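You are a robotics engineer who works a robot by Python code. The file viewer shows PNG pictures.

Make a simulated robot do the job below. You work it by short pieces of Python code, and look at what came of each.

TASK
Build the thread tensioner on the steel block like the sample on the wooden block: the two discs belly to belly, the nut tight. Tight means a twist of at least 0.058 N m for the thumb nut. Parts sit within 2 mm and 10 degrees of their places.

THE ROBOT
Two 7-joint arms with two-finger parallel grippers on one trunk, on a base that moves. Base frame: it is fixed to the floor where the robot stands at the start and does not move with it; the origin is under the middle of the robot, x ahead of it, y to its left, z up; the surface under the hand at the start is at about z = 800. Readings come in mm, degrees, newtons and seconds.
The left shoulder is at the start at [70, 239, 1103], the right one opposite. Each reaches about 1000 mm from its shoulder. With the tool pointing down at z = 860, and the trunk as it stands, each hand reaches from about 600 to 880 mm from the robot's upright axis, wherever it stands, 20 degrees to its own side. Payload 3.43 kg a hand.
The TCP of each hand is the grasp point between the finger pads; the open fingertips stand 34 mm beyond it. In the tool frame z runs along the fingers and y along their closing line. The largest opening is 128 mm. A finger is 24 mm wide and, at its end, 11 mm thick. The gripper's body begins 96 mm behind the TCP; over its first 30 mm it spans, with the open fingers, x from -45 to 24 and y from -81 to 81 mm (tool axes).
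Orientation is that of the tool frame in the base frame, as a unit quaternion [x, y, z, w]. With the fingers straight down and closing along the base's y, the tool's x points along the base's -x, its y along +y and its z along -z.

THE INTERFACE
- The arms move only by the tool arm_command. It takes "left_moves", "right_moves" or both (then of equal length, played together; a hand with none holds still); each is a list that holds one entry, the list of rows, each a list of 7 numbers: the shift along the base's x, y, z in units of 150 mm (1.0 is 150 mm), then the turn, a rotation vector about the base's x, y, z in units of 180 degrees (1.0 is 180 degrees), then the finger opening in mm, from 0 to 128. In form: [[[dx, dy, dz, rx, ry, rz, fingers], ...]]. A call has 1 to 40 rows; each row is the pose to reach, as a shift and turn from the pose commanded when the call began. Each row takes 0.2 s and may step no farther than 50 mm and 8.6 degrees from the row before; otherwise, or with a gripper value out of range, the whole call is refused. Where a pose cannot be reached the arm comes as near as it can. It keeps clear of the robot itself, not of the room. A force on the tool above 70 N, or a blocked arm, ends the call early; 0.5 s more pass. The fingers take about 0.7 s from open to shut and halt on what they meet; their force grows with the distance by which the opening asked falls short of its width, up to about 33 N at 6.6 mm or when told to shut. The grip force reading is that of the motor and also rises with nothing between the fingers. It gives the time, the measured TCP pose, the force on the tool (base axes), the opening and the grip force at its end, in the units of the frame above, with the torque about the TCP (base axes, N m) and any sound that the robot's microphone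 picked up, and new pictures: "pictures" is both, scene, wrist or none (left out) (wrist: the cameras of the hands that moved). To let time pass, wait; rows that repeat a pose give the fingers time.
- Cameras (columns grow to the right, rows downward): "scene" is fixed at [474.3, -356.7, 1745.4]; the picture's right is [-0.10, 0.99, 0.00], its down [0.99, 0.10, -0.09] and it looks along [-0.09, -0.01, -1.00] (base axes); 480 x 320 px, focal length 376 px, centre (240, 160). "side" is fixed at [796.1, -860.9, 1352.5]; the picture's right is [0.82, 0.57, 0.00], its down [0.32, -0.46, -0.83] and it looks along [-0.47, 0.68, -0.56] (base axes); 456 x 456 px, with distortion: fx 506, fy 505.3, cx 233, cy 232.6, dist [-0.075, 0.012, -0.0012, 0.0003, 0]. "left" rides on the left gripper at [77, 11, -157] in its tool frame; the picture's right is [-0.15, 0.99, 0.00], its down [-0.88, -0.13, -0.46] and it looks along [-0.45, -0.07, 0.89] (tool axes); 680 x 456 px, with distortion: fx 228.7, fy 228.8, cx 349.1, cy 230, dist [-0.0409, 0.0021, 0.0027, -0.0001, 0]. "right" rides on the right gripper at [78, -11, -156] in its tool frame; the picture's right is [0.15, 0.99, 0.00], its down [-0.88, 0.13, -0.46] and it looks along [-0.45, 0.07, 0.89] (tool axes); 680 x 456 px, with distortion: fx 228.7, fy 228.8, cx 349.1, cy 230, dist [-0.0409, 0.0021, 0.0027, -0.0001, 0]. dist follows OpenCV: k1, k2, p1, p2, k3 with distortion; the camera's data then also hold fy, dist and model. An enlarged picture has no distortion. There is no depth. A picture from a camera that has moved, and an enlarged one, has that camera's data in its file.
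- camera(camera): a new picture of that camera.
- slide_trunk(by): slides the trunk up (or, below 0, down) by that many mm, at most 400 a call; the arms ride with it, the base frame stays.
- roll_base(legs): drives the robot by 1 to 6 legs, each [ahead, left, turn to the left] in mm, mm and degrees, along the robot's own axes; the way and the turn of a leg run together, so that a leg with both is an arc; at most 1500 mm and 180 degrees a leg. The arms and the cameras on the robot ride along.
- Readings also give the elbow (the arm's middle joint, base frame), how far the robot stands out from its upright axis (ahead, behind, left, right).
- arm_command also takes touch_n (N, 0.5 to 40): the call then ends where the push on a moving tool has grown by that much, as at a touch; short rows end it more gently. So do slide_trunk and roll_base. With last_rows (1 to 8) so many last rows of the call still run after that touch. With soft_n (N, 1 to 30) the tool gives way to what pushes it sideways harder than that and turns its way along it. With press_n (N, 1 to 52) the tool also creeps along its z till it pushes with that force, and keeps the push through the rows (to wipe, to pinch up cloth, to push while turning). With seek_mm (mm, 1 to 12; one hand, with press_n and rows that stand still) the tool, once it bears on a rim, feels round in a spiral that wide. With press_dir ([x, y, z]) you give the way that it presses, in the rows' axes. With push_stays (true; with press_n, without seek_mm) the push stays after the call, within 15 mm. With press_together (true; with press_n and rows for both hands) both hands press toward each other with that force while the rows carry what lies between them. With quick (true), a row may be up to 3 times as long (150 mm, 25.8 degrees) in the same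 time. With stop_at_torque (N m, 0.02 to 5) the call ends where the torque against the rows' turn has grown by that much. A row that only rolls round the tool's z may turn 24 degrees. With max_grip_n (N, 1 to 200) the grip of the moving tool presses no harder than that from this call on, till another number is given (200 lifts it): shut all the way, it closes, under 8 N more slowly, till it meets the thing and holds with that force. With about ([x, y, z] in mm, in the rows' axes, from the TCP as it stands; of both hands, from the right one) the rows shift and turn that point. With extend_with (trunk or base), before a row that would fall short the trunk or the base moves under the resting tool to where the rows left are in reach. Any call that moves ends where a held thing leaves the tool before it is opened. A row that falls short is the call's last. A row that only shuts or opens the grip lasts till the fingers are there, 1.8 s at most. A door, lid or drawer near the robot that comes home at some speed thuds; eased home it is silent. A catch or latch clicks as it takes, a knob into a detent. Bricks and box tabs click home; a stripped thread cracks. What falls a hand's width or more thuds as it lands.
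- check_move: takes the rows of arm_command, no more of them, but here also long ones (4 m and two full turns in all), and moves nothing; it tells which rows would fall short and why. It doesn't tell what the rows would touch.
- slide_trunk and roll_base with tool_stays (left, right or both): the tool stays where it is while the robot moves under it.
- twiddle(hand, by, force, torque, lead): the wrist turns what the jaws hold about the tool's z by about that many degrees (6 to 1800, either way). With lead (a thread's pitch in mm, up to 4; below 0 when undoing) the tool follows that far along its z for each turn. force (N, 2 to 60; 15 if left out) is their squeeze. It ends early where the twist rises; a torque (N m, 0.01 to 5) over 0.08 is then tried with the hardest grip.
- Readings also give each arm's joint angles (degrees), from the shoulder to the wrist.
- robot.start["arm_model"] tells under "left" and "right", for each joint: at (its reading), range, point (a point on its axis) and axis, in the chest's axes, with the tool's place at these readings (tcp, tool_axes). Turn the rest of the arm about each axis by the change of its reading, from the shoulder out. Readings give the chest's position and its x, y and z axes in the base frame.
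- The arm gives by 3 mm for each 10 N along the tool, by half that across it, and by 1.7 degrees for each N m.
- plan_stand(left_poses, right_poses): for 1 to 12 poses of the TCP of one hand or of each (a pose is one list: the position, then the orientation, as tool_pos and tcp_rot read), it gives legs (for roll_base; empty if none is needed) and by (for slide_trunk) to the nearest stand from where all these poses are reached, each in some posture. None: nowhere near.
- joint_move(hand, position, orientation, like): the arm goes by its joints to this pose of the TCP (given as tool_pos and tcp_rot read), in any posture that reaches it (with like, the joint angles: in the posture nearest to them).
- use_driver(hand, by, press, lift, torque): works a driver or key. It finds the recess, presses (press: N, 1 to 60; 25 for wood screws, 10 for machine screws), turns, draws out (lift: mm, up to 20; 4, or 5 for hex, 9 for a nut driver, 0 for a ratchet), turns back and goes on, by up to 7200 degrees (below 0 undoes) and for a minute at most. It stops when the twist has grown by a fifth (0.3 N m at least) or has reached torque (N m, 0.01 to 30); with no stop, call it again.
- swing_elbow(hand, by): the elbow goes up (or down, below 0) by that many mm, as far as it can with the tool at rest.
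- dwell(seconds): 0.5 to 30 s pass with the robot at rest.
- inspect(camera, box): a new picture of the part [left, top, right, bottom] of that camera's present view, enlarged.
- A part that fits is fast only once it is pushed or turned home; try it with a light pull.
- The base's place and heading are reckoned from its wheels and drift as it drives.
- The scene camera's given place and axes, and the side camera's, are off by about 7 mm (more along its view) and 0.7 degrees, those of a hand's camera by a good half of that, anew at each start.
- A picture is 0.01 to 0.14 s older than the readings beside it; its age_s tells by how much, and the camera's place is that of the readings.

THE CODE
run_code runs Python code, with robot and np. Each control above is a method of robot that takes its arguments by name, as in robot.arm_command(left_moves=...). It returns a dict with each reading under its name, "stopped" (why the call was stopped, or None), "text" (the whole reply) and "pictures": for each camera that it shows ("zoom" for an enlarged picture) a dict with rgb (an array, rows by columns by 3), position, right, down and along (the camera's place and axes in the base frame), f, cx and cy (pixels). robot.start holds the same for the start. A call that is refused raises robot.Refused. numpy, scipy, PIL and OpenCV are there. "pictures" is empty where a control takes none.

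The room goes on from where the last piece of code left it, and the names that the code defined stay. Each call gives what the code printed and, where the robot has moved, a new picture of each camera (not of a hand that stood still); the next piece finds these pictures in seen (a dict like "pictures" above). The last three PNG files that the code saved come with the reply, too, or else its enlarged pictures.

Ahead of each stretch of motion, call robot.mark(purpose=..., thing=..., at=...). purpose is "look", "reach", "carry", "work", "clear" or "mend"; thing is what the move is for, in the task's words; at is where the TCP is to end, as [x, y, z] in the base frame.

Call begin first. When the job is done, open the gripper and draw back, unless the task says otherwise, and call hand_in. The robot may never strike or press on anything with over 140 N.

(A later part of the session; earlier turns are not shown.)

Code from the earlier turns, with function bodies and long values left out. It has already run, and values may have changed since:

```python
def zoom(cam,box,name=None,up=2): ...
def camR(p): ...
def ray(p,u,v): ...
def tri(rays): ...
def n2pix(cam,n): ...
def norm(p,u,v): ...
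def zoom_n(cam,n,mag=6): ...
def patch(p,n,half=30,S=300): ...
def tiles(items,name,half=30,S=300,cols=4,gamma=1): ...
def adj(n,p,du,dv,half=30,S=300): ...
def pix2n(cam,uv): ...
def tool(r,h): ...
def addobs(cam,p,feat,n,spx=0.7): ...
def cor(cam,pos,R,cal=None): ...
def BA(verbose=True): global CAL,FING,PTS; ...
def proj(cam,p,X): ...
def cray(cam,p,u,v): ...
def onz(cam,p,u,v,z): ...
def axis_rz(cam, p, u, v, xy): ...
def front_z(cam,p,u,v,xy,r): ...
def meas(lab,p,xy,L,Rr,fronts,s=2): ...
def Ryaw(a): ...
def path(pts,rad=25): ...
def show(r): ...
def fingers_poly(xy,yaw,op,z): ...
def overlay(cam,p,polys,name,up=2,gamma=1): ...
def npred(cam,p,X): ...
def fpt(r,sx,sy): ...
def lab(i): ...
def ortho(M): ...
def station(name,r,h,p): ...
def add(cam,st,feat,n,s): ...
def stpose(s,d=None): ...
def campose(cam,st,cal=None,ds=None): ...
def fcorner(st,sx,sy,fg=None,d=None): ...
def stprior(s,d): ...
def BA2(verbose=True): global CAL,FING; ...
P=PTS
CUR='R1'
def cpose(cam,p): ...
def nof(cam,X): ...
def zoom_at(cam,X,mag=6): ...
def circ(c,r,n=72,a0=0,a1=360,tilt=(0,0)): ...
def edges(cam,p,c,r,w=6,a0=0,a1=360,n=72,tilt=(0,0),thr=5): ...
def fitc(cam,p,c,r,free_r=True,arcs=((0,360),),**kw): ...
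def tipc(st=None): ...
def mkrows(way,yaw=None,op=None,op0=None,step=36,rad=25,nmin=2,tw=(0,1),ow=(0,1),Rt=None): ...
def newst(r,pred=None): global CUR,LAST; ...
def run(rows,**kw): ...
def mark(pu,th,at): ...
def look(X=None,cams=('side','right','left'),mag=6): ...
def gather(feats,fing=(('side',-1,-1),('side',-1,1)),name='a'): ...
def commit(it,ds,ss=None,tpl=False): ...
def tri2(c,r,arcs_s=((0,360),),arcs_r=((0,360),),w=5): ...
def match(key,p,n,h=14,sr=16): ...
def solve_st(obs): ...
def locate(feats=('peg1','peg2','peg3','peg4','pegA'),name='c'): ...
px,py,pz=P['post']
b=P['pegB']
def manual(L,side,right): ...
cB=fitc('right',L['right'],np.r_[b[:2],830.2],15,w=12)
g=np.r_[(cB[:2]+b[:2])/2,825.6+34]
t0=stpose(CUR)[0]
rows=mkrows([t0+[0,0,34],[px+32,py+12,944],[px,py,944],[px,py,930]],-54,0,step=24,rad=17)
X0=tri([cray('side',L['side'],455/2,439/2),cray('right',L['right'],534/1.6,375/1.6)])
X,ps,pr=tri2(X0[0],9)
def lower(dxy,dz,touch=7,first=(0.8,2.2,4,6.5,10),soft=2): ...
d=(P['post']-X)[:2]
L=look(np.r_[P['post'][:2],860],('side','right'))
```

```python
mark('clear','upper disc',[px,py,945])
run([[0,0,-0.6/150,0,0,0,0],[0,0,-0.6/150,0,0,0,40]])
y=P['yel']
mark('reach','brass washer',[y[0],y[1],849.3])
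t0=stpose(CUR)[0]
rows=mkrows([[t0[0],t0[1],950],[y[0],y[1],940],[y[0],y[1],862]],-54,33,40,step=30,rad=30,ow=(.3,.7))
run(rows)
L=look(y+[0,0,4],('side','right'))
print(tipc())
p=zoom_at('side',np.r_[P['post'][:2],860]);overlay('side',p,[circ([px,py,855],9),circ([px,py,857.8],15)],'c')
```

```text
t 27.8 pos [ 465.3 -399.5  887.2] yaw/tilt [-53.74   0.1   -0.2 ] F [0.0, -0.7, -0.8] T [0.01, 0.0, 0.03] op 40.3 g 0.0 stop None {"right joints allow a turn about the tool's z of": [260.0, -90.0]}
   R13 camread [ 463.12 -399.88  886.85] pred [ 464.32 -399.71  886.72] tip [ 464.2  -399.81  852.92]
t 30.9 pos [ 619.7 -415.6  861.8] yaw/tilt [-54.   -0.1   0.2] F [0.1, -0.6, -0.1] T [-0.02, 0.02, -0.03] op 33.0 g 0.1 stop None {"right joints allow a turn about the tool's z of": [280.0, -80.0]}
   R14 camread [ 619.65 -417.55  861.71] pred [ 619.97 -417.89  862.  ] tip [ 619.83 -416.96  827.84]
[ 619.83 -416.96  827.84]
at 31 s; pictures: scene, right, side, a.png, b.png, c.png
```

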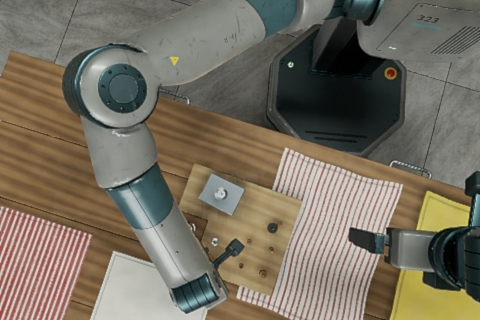

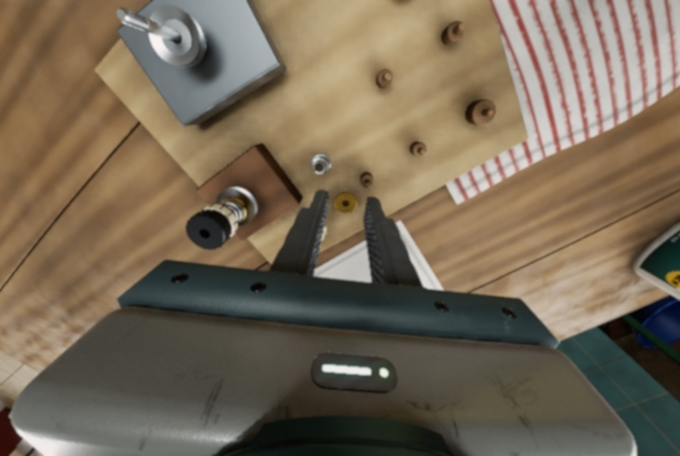

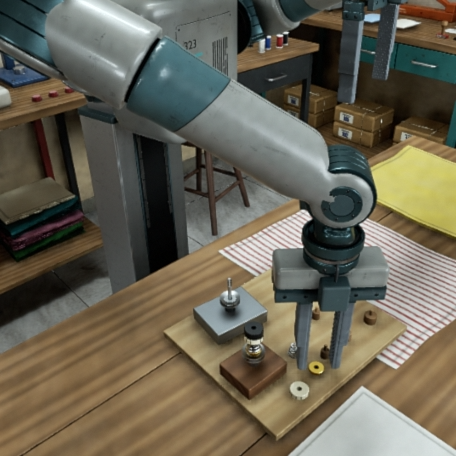

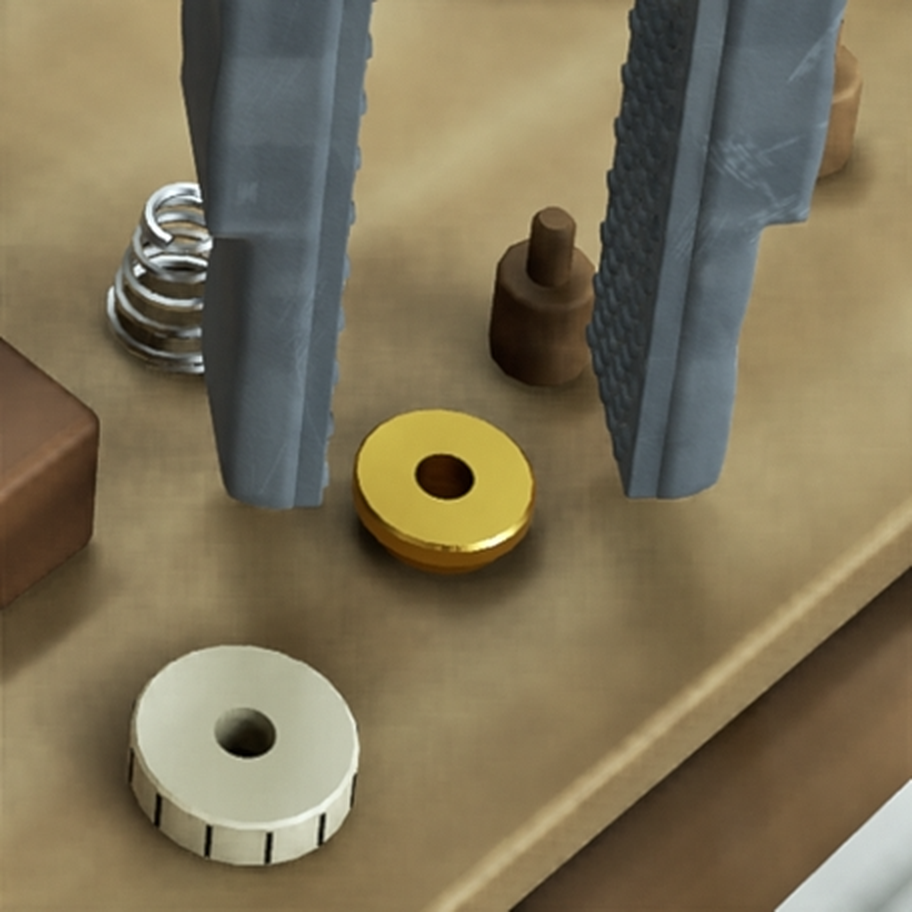

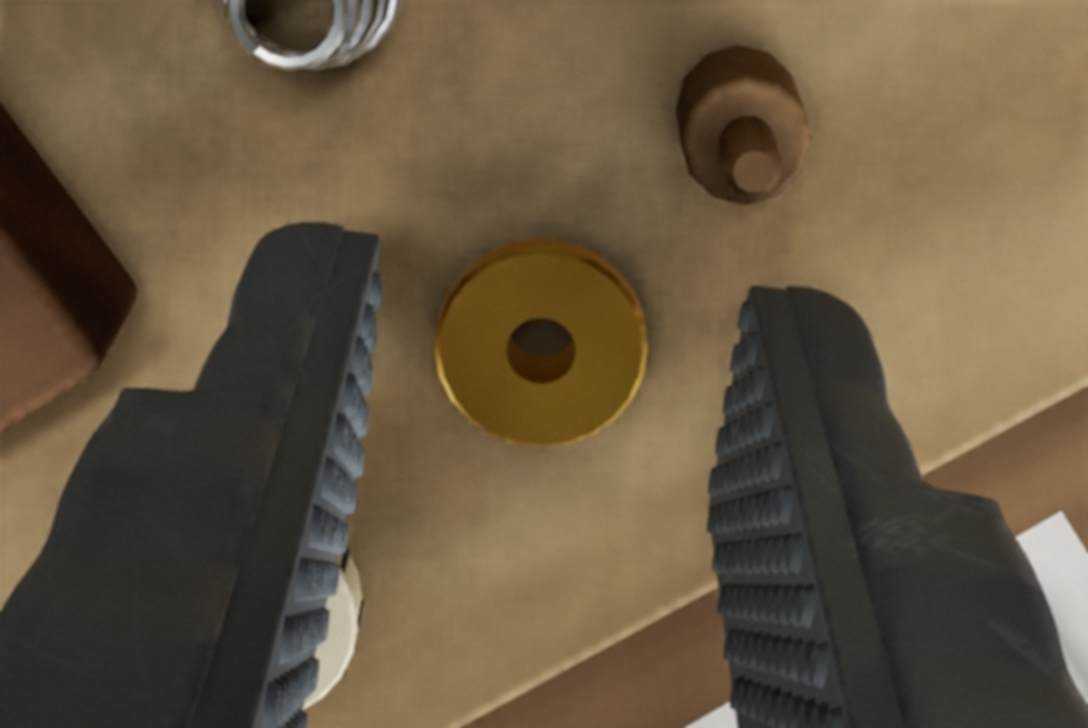

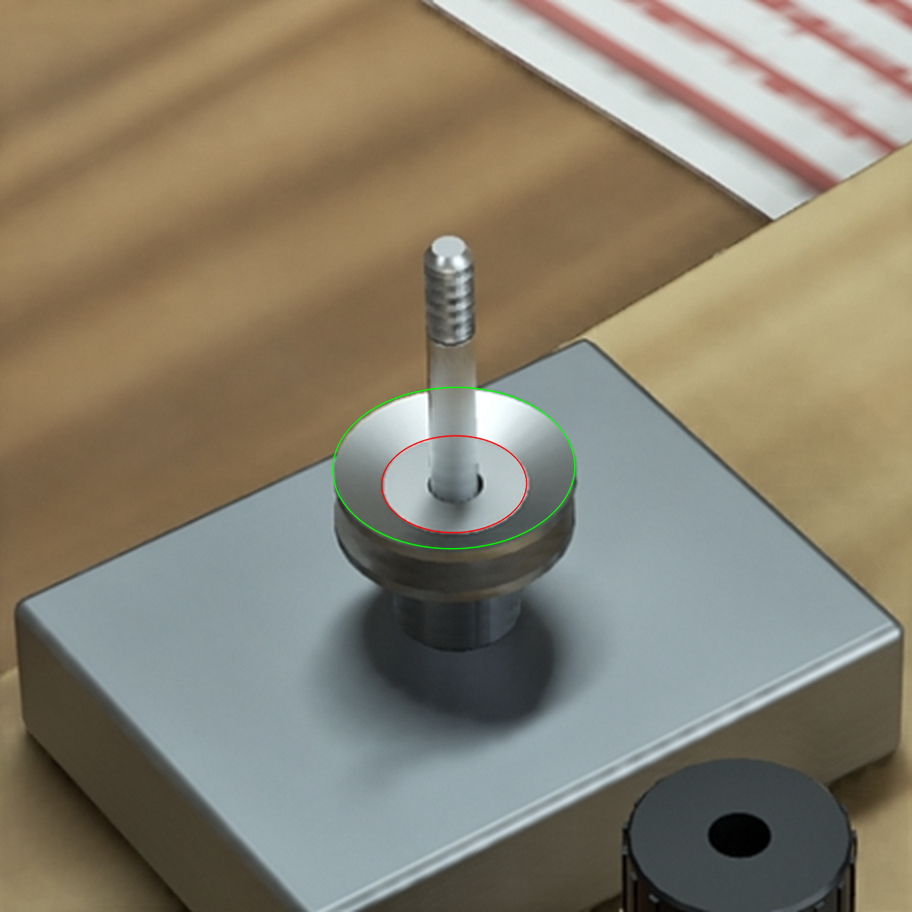

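```python
solve_st(manual(L,{-1:(322,505),1:(628,497)},{'yel':(541,350),'peg3':(755,171)}))
g=np.r_[y[:2],814.8+34]
rows=mkrows([g],None,30,33,step=7)
rows.append(rows[-1][:6]+[0])
run(rows,max_grip_n=12)
L=look(cams=('side','right'))
```

```text
res [0.6 0.7 0.5 1. ] tcp [ 620.14 -416.96  862.33] tip [ 620.24 -416.88  828.33] ang [-53.95  -0.17   0.12]
t 32.9 pos [ 618.6 -418.4  847.8] yaw/tilt [-54.     0.1    0.31] F [-0.9, -0.4, 1.1] T [0.0, -0.02, -0.04] op 20.5 g 9.9 stop None {"right joints allow a turn about the tool's z of": [280.0, -80.0]}
   R15 camread [ 618.72 -418.89  847.88] pred [ 619.97 -417.89  848.8 ] tip [ 619.1  -418.23  814.16]
at 33 s; pictures: scene, right, side, a.png, b.png
```

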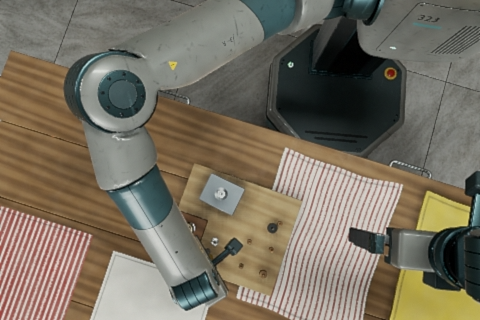

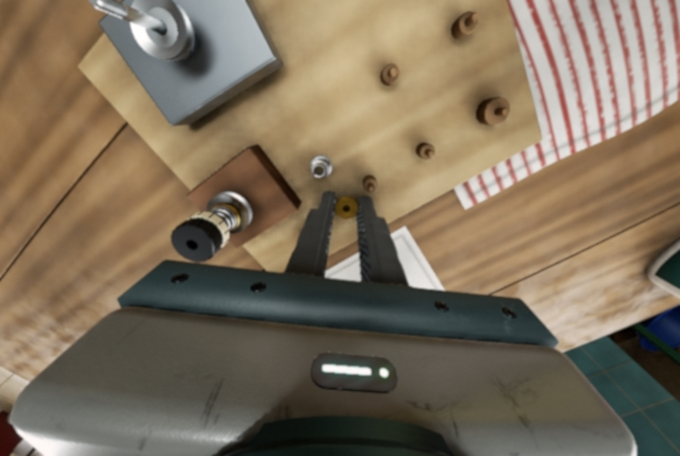

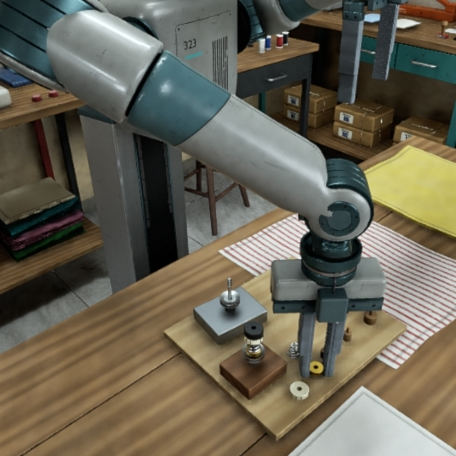

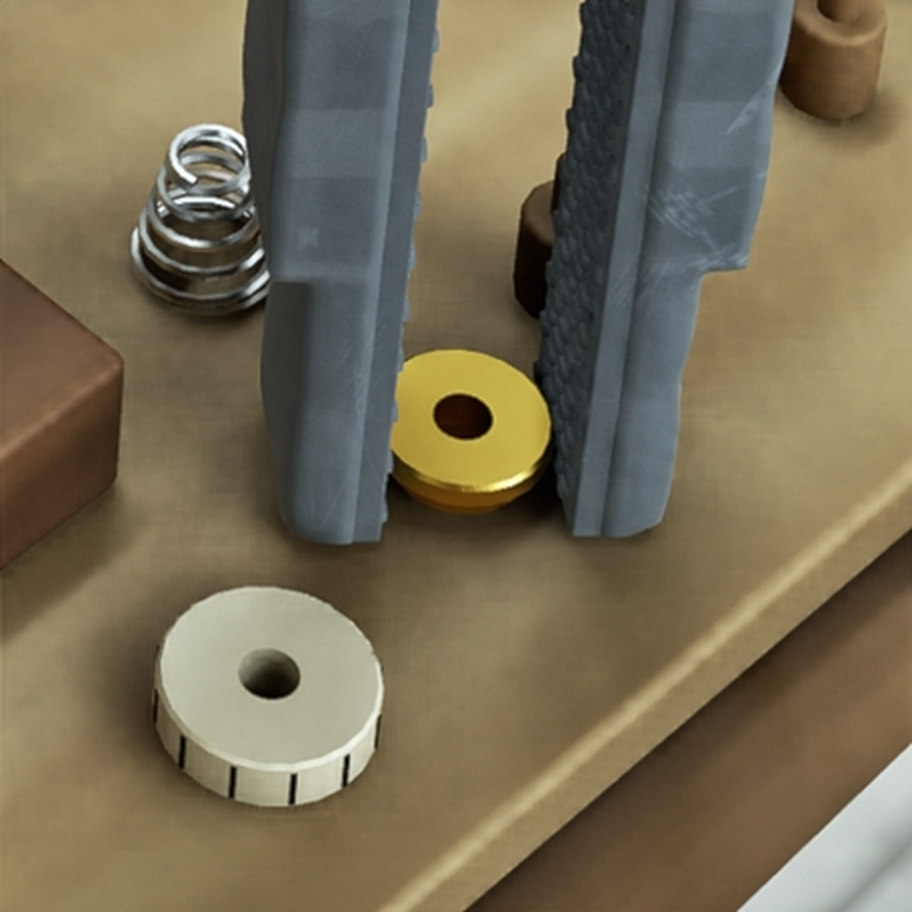

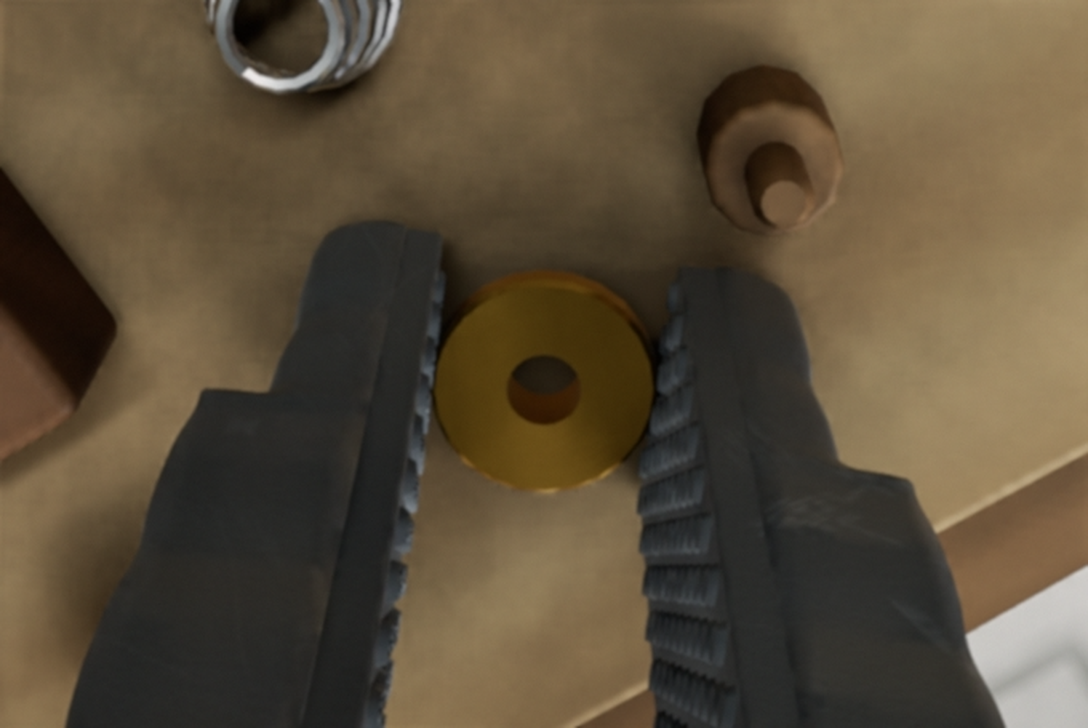

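```python
t0=stpose(CUR)[0]
mark('carry','brass washer',[px,py,892.5])
rows=mkrows([t0+[0,0,62],[px+35,py,948],[px+.4,py,948],[px+.4,py,934]],-54,0,step=26,rad=22)
run(rows)
locate(name=None)
L=look(P['post']+[0,0,3],('side','right'))
t,R=stpose(CUR);X,ps,pr=tri2(t+R@[0,0,28.7],3.35,w=6)
```

```text
t 35.8 pos [ 466.1 -403.3  935. ] yaw/tilt [-54.1   -0.26  -0.  ] F [-0.3, 0.6, -0.5] T [0.0, 0.02, -0.01] op 20.4 g 10.3 stop None {"right joints allow a turn about the tool's z of": [270.0, -90.0]}
   R16 camread [ 463.78 -401.78  934.57] pred [ 465.39 -401.11  934.  ] tip [ 465.19 -402.05  900.52]
match [0.93 0.95 0.96 0.95 0.96 0.97 0.93]
res [0.3 0.3 0.3 0.4 0.3 0.6 0.9] tcp [ 466.04 -402.81  934.19] tip [ 466.2  -402.83  900.19] ang [-53.98  -0.26  -0.02]
fit side [ 465.11 -401.23  905.49] r 3.40 n 91 med 0.018
fit right [ 466.27 -402.89  905.49] r 3.49 n 90 med 0.017
tri [ 465.97 -402.5   906.71] [np.float64(0.04656127013044374), np.float64(0.0465612701303517)] in tool [ 0.38  0.03 27.48] to post [ -0.98   1.39 -13.72]
at 36 s; pictures: scene, right, side, a.png, b.png
```

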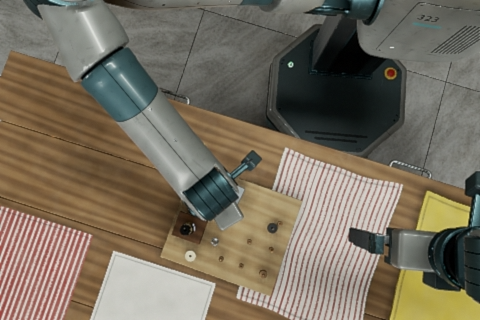

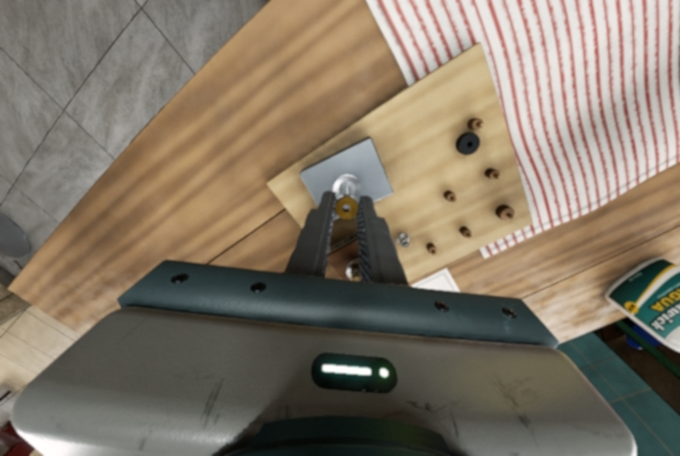

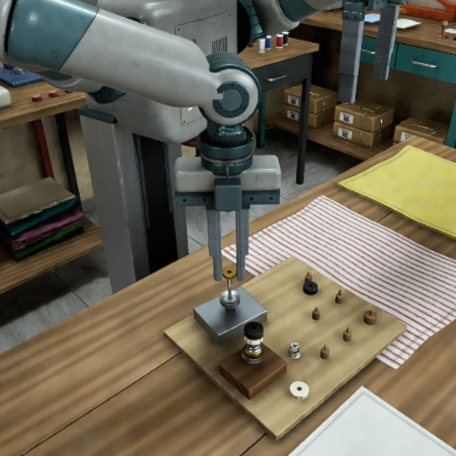

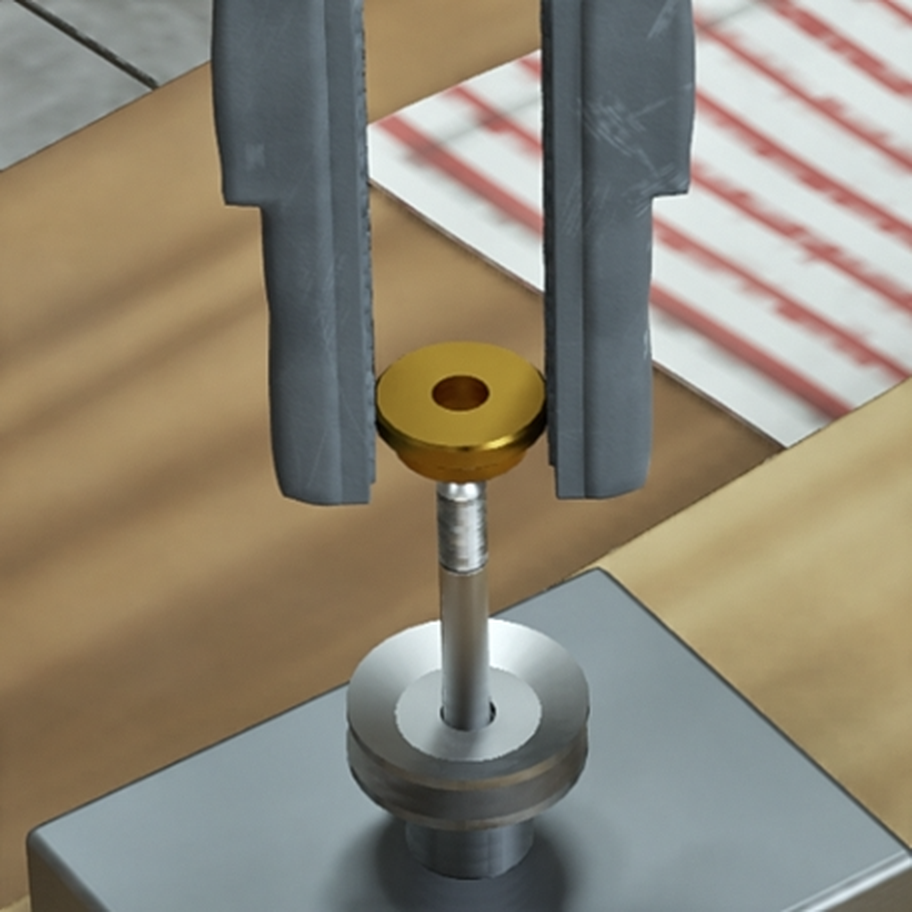

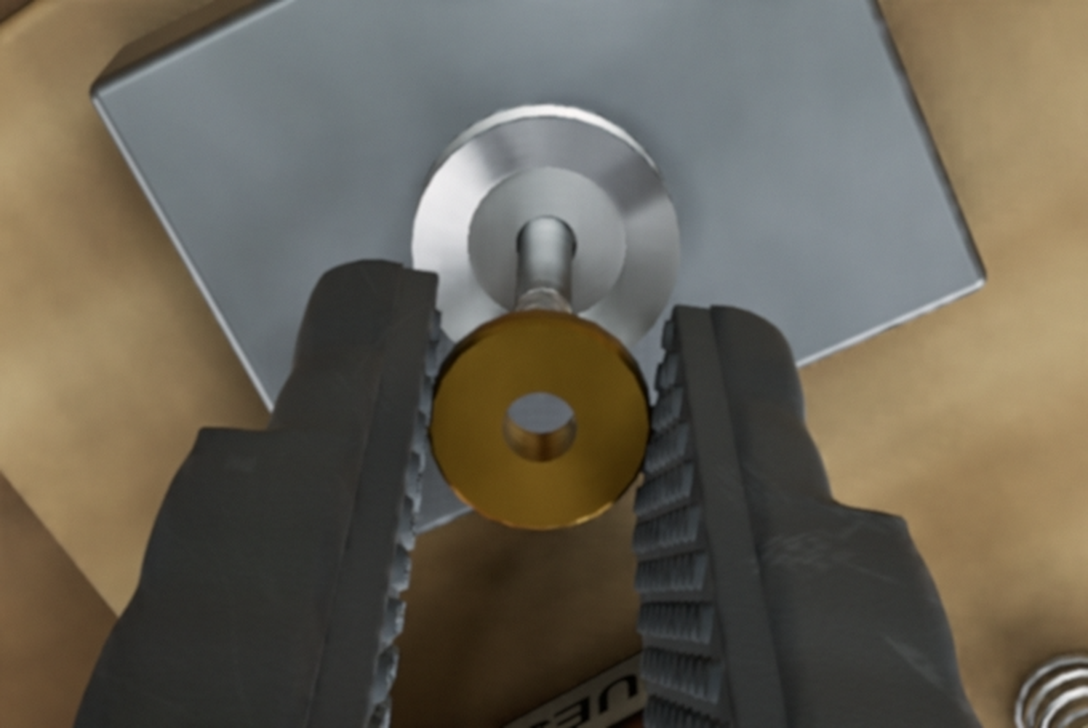

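```python
d=(P['post']-X)[:2]
r=lower(d,tipc()[2]-858.0)
L=look(np.r_[P['post'][:2],864],('side','right'))
```

```text
t 38.8 pos [ 464.2 -399.2  892.4] yaw/tilt [-54.1   -0.26  -0.  ] F [0.6, 0.0, 1.2] T [0.01, 0.01, 0.02] op 20.4 g 9.6 stop None {"right joints allow a turn about the tool's z of": [270.0, -90.0]}
   R17 camread [ 463.12 -401.34  892.01] pred None tip [ 463.83 -400.28  858.21]
at 39 s; pictures: scene, right, side, a.png, b.png
```

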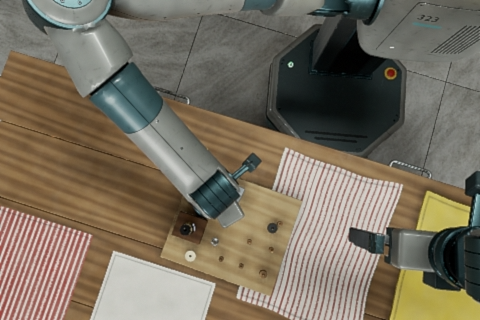

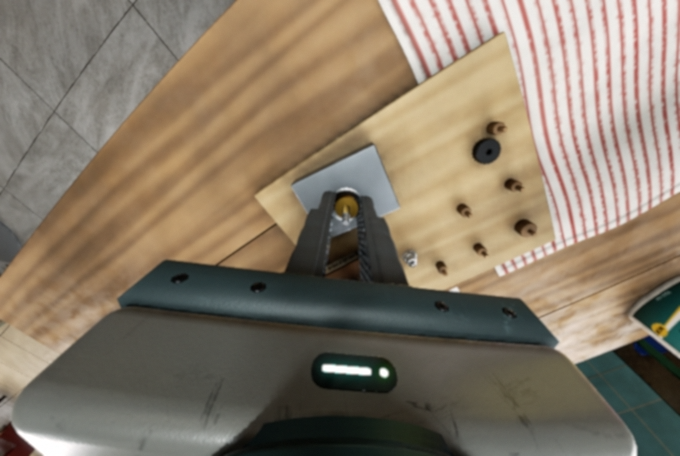

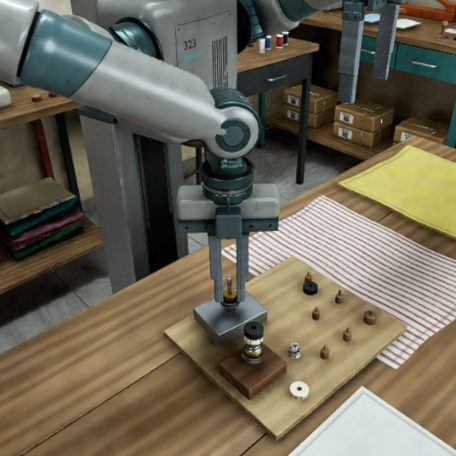

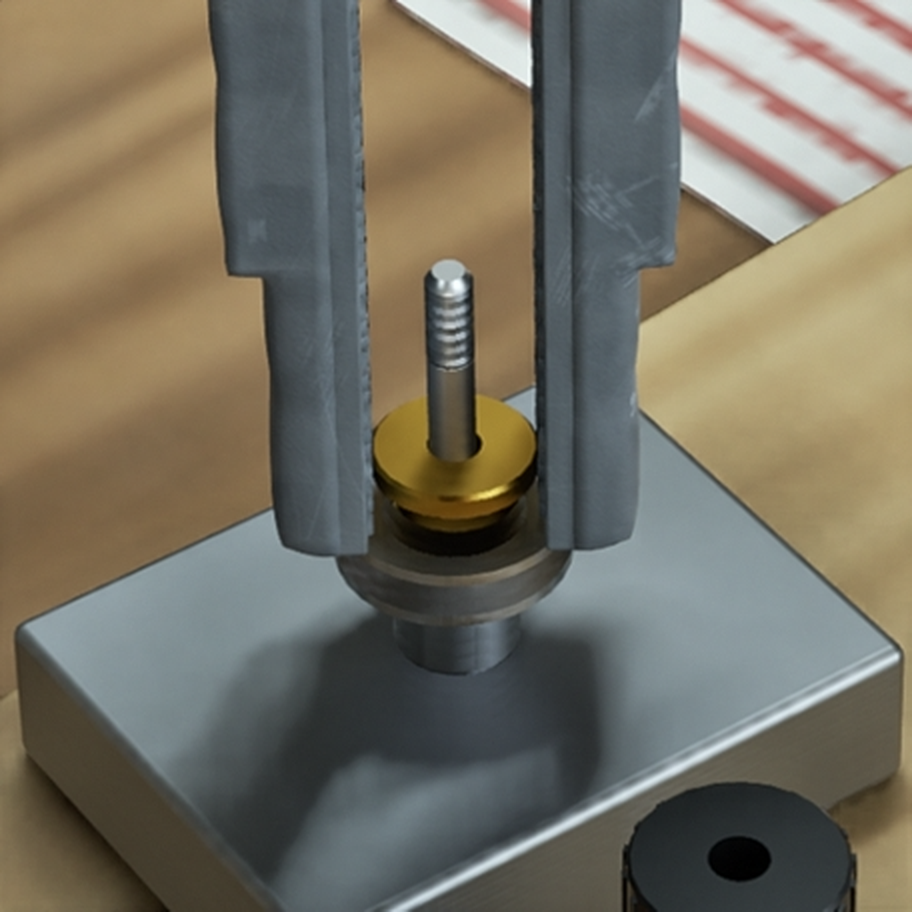

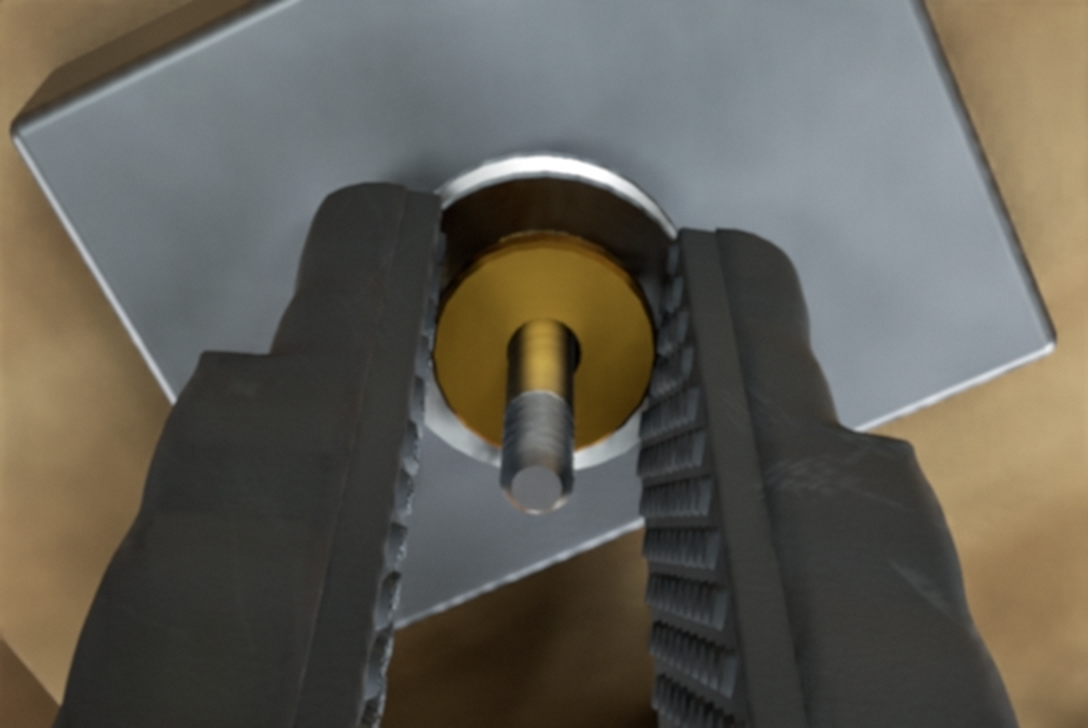

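```python
mark('clear','brass washer',[px,py,945])
run([[0,0,0,0,0,0,31]])
s=P['spring']
mark('reach','spring',[s[0],s[1],846.5])
t0=stpose(CUR)[0]
rows=mkrows([[t0[0],t0[1],950],[s[0],s[1],940],[s[0],s[1],860]],-72,31,31,step=30,rad=30,tw=(.3,.7))
run(rows)
L=look(s+[0,0,-6],('side','right'))
print(tipc())
p=zoom_at('side',np.r_[P['post'][:2],860]);overlay('side',p,[circ([px,py,863],10),circ([px,py,857.8],15)],'c')
```

```text
t 39.4 pos [ 464.1 -399.3  891.9] yaw/tilt [-54.1   -0.26  -0.  ] F [0.0, -0.2, -0.2] T [0.01, 0.02, 0.01] op 31.1 g 0.0 stop None {'left_mean force': [0.05, -0.01, -0.16], 'right_mean force': [0.32, -0.14, 0.45], "right joints allow a turn about the tool's z of": [270.0, -90.0]}
   R18 camread [ 462.95 -401.48  891.49] pred [ 463.66 -400.27  892.21] tip [ 463.72 -400.35  857.87]
t 42.2 pos [ 579.9 -407.5  858.1] yaw/tilt [-71.93   0.03   0.16] F [0.0, -0.7, -0.7] T [0.02, -0.01, -0.02] op 31.1 g 0.0 stop None {"right joints allow a turn about the tool's z of": [260.0, -100.0]}
   R19 camread [ 580.71 -408.39  859.75] pred [ 579.83 -407.65  860.  ] tip [ 580.13 -407.79  825.28]
[ 580.13 -407.79  825.28]
at 42 s; pictures: scene, right, side, a.png, b.png, c.png
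```

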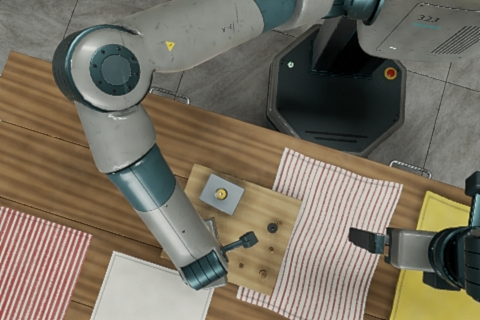

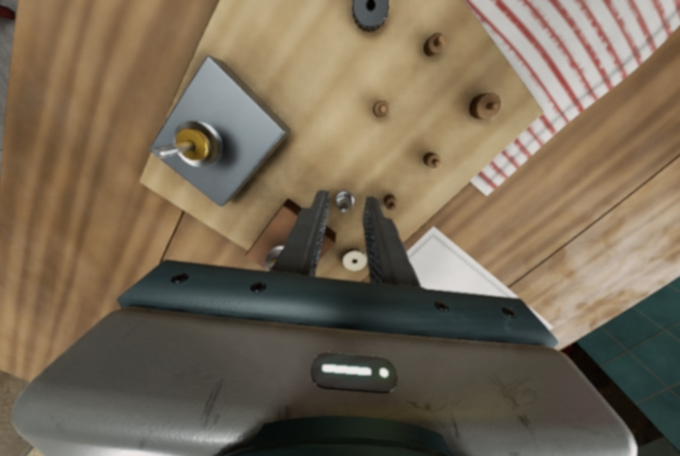

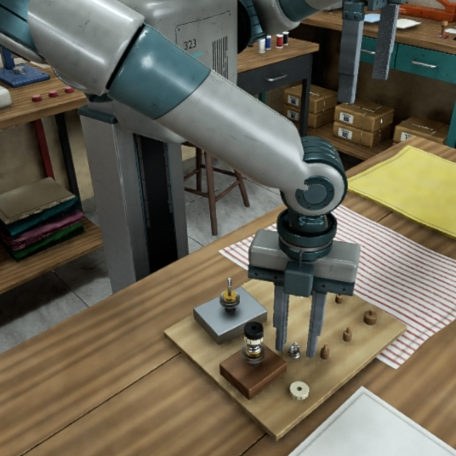

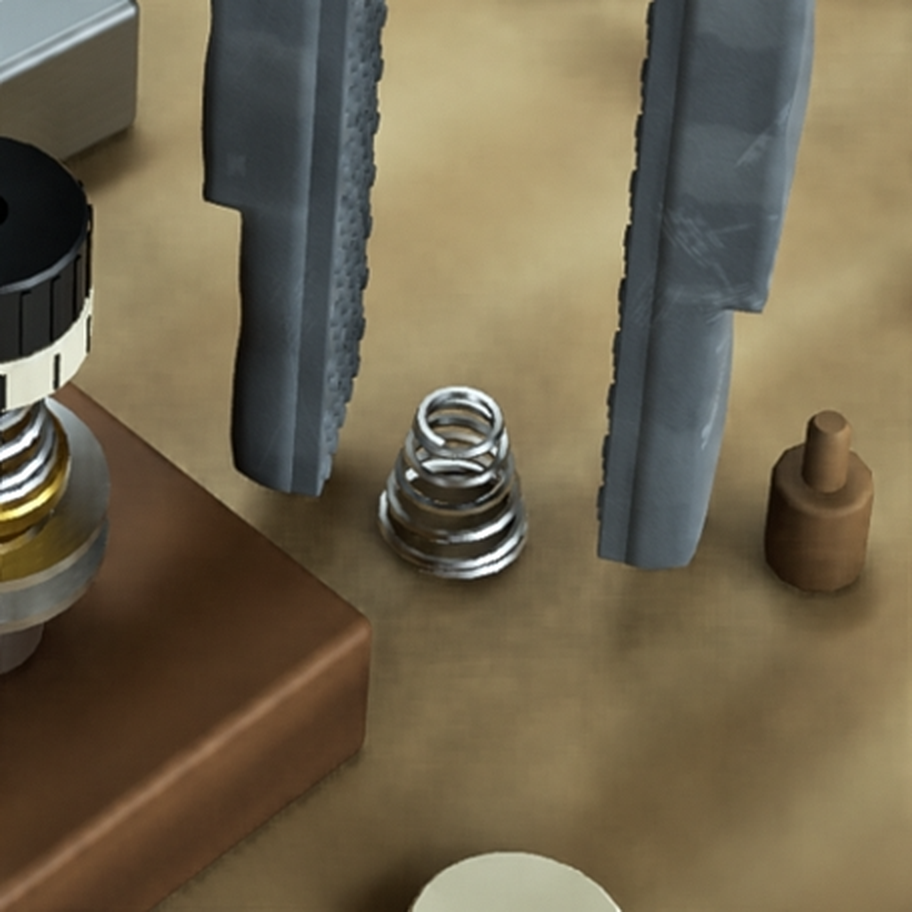

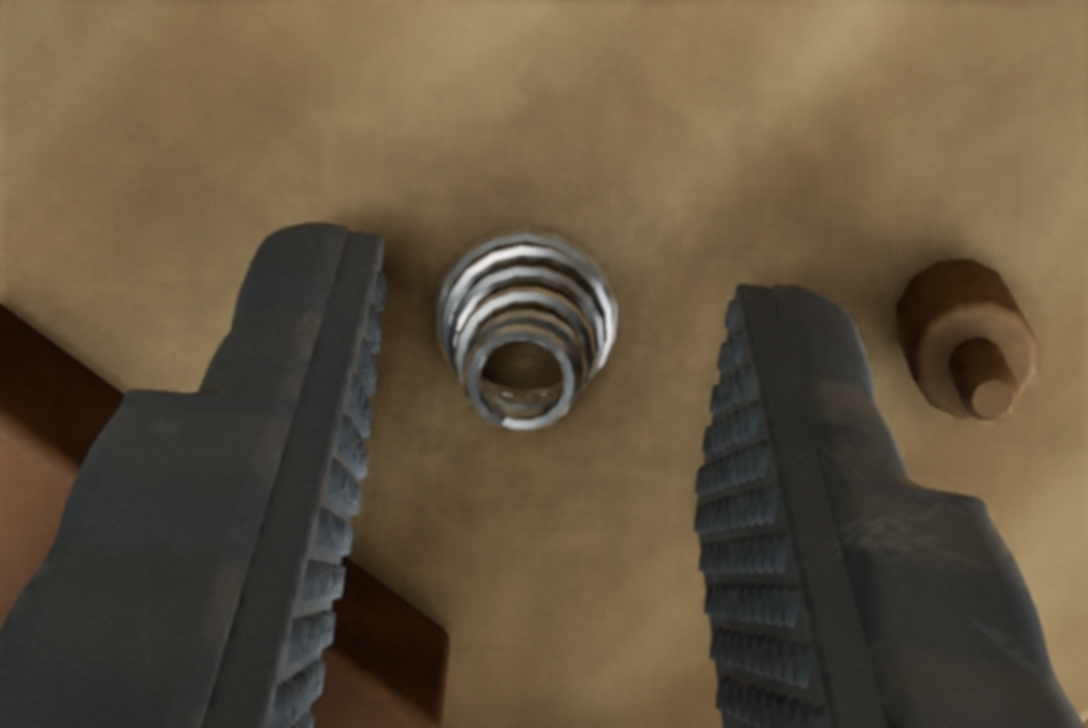

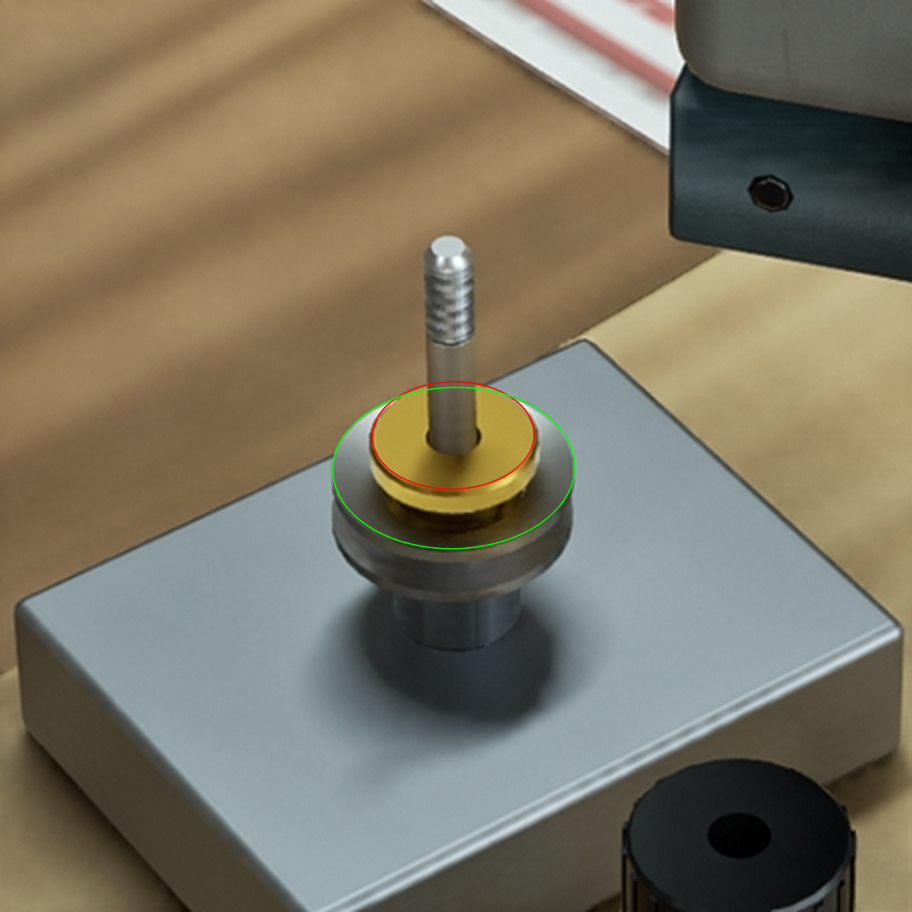

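```python
solve_st(manual(L,{-1:(319,496),1:(597,556)},{'peg3':(990,399),'spring':(520,384)}))
cs=fitc('right',L['right'],np.r_[s[:2],812.6],9,arcs=((10,200),),w=6)
g=np.r_[(s[:2]+cs[:2])/2,812.6+34]
rows=mkrows([g],None,27,31,step=6)
run(rows)
L=look(s+[0,0,-10],('side','right'))
```

```text
res [1.4 0.4 1.4 1.2] tcp [ 582.29 -407.73  859.4 ] tip [ 582.29 -407.64  825.4 ] ang [-72.03   0.02   0.15]
fit right [ 580.3  -408.76  812.6 ] r 9.08 n 43 med 0.089
t 43.2 pos [ 577.7 -408.3  846.1] yaw/tilt [-71.93   0.19   0.13] F [-0.1, -0.5, 1.0] T [-0.01, 0.01, -0.03] op 28.1 g 0.1 stop None {"right joints allow a turn about the tool's z of": [260.0, -100.0]}
   R20 camread [ 578.64 -409.08  846.73] pred [ 580.06 -408.2   846.6 ] tip [ 578.73 -408.43  812.48]
at 43 s; pictures: scene, right, side, a.png, b.png
```

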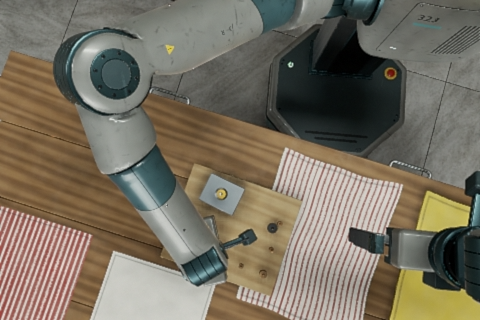

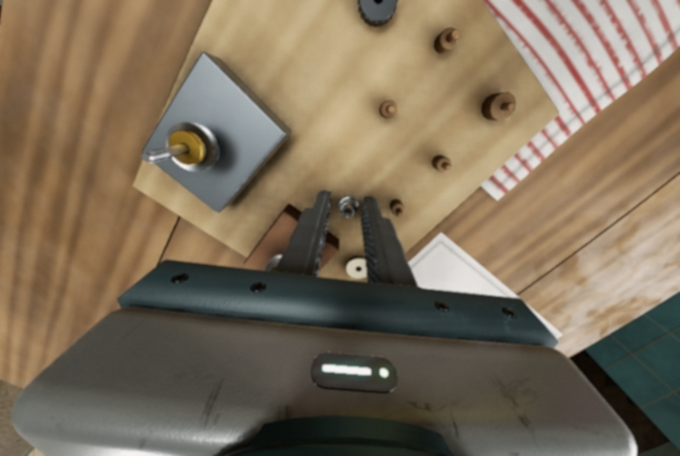

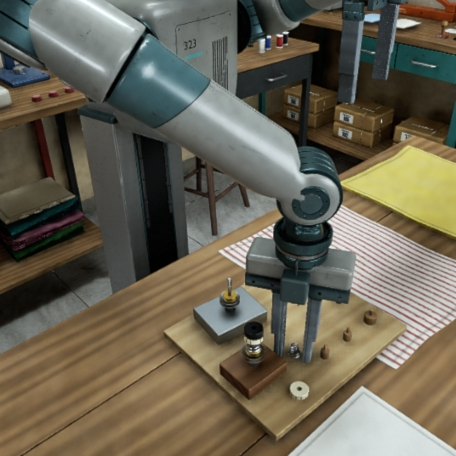

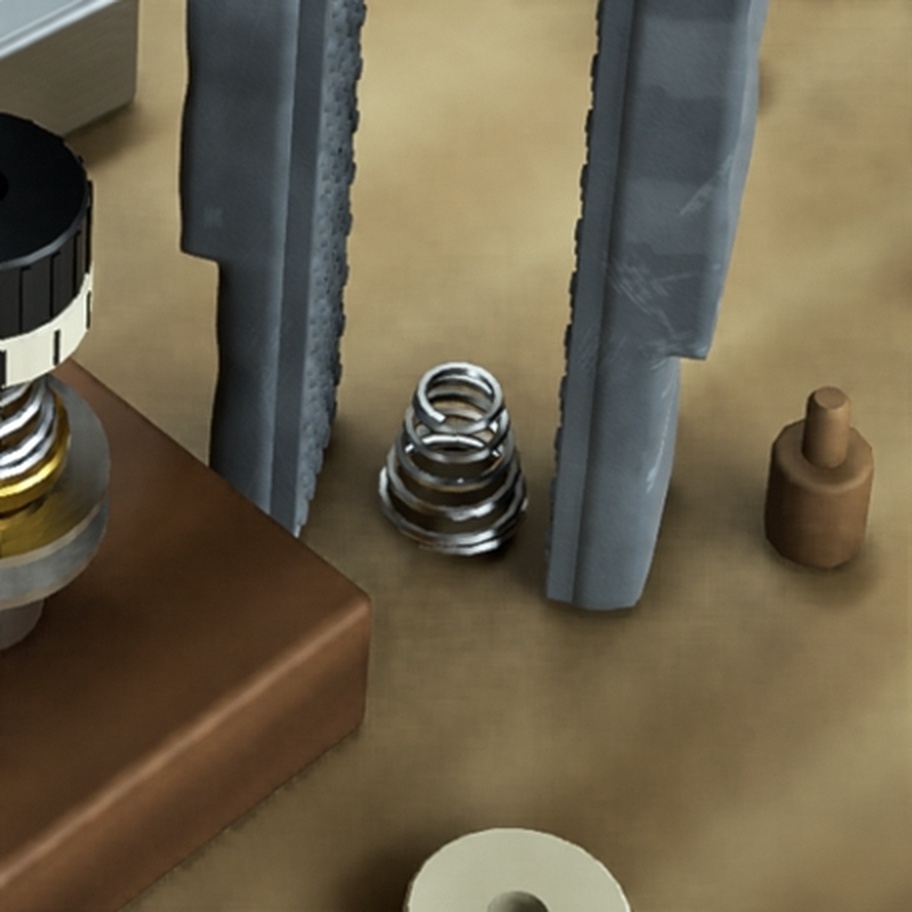

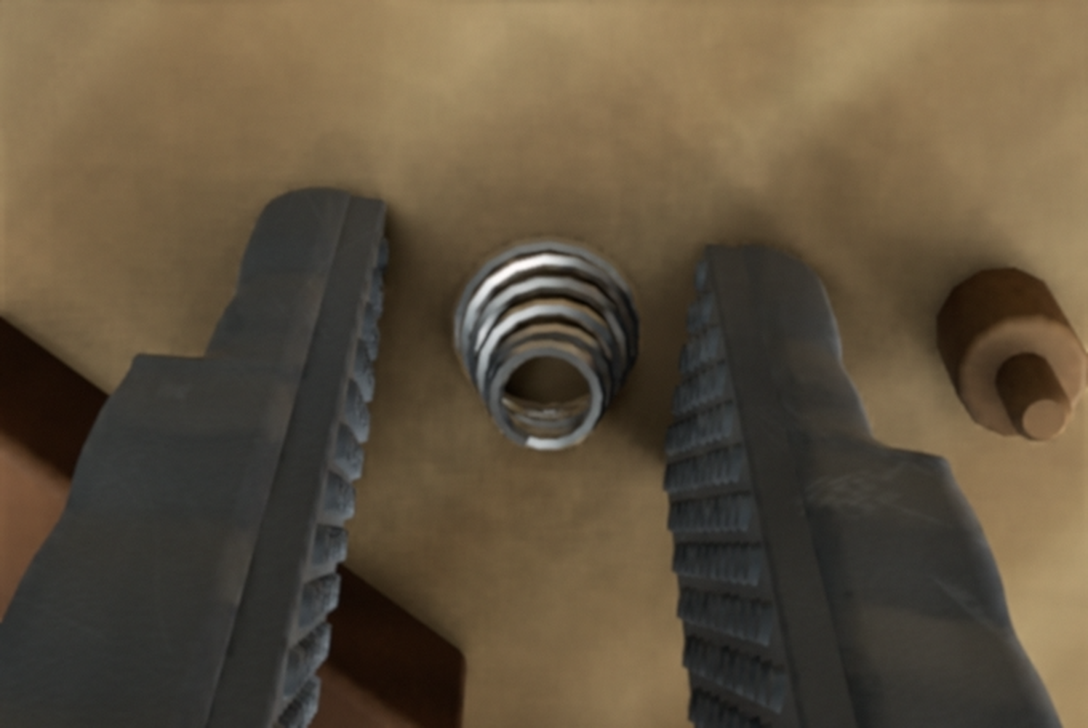

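```python
solve_st(manual(L,{1:(546,599)},{'peg3':(1044,419),'spring':(545,398)}))
z=tipc()[2]
if 811.3<z<813.4:
    dx=float(np.clip(579.9-tipc()[0],-1,1))*0.7
    run([[dx/150,0,0,0,0,0,26],[dx/150,0,0,0,0,0,0]],max_grip_n=7)
    L=look(s+[0,0,-10],('side','right'))
```

```text
res [0.5 0.7 0.5] tcp [ 578.95 -409.28  846.71] tip [ 578.86 -409.17  812.71] ang [-71.91   0.15   0.19]
t 44.4 pos [ 579.7 -408.1  847.5] yaw/tilt [-71.86   0.13  -0.19] F [0.5, 0.3, 1.0] T [0.0, 0.01, 0.03] op 17.3 g 5.0 stop None {"right joints allow a turn about the tool's z of": [260.0, -100.0]}
   R21 camread [ 578.26 -408.46  848.02] pred [ 579.65 -409.28  846.71] tip [ 579.13 -408.64  813.41]
at 44 s; pictures: scene, right, side, a.png, b.png
```

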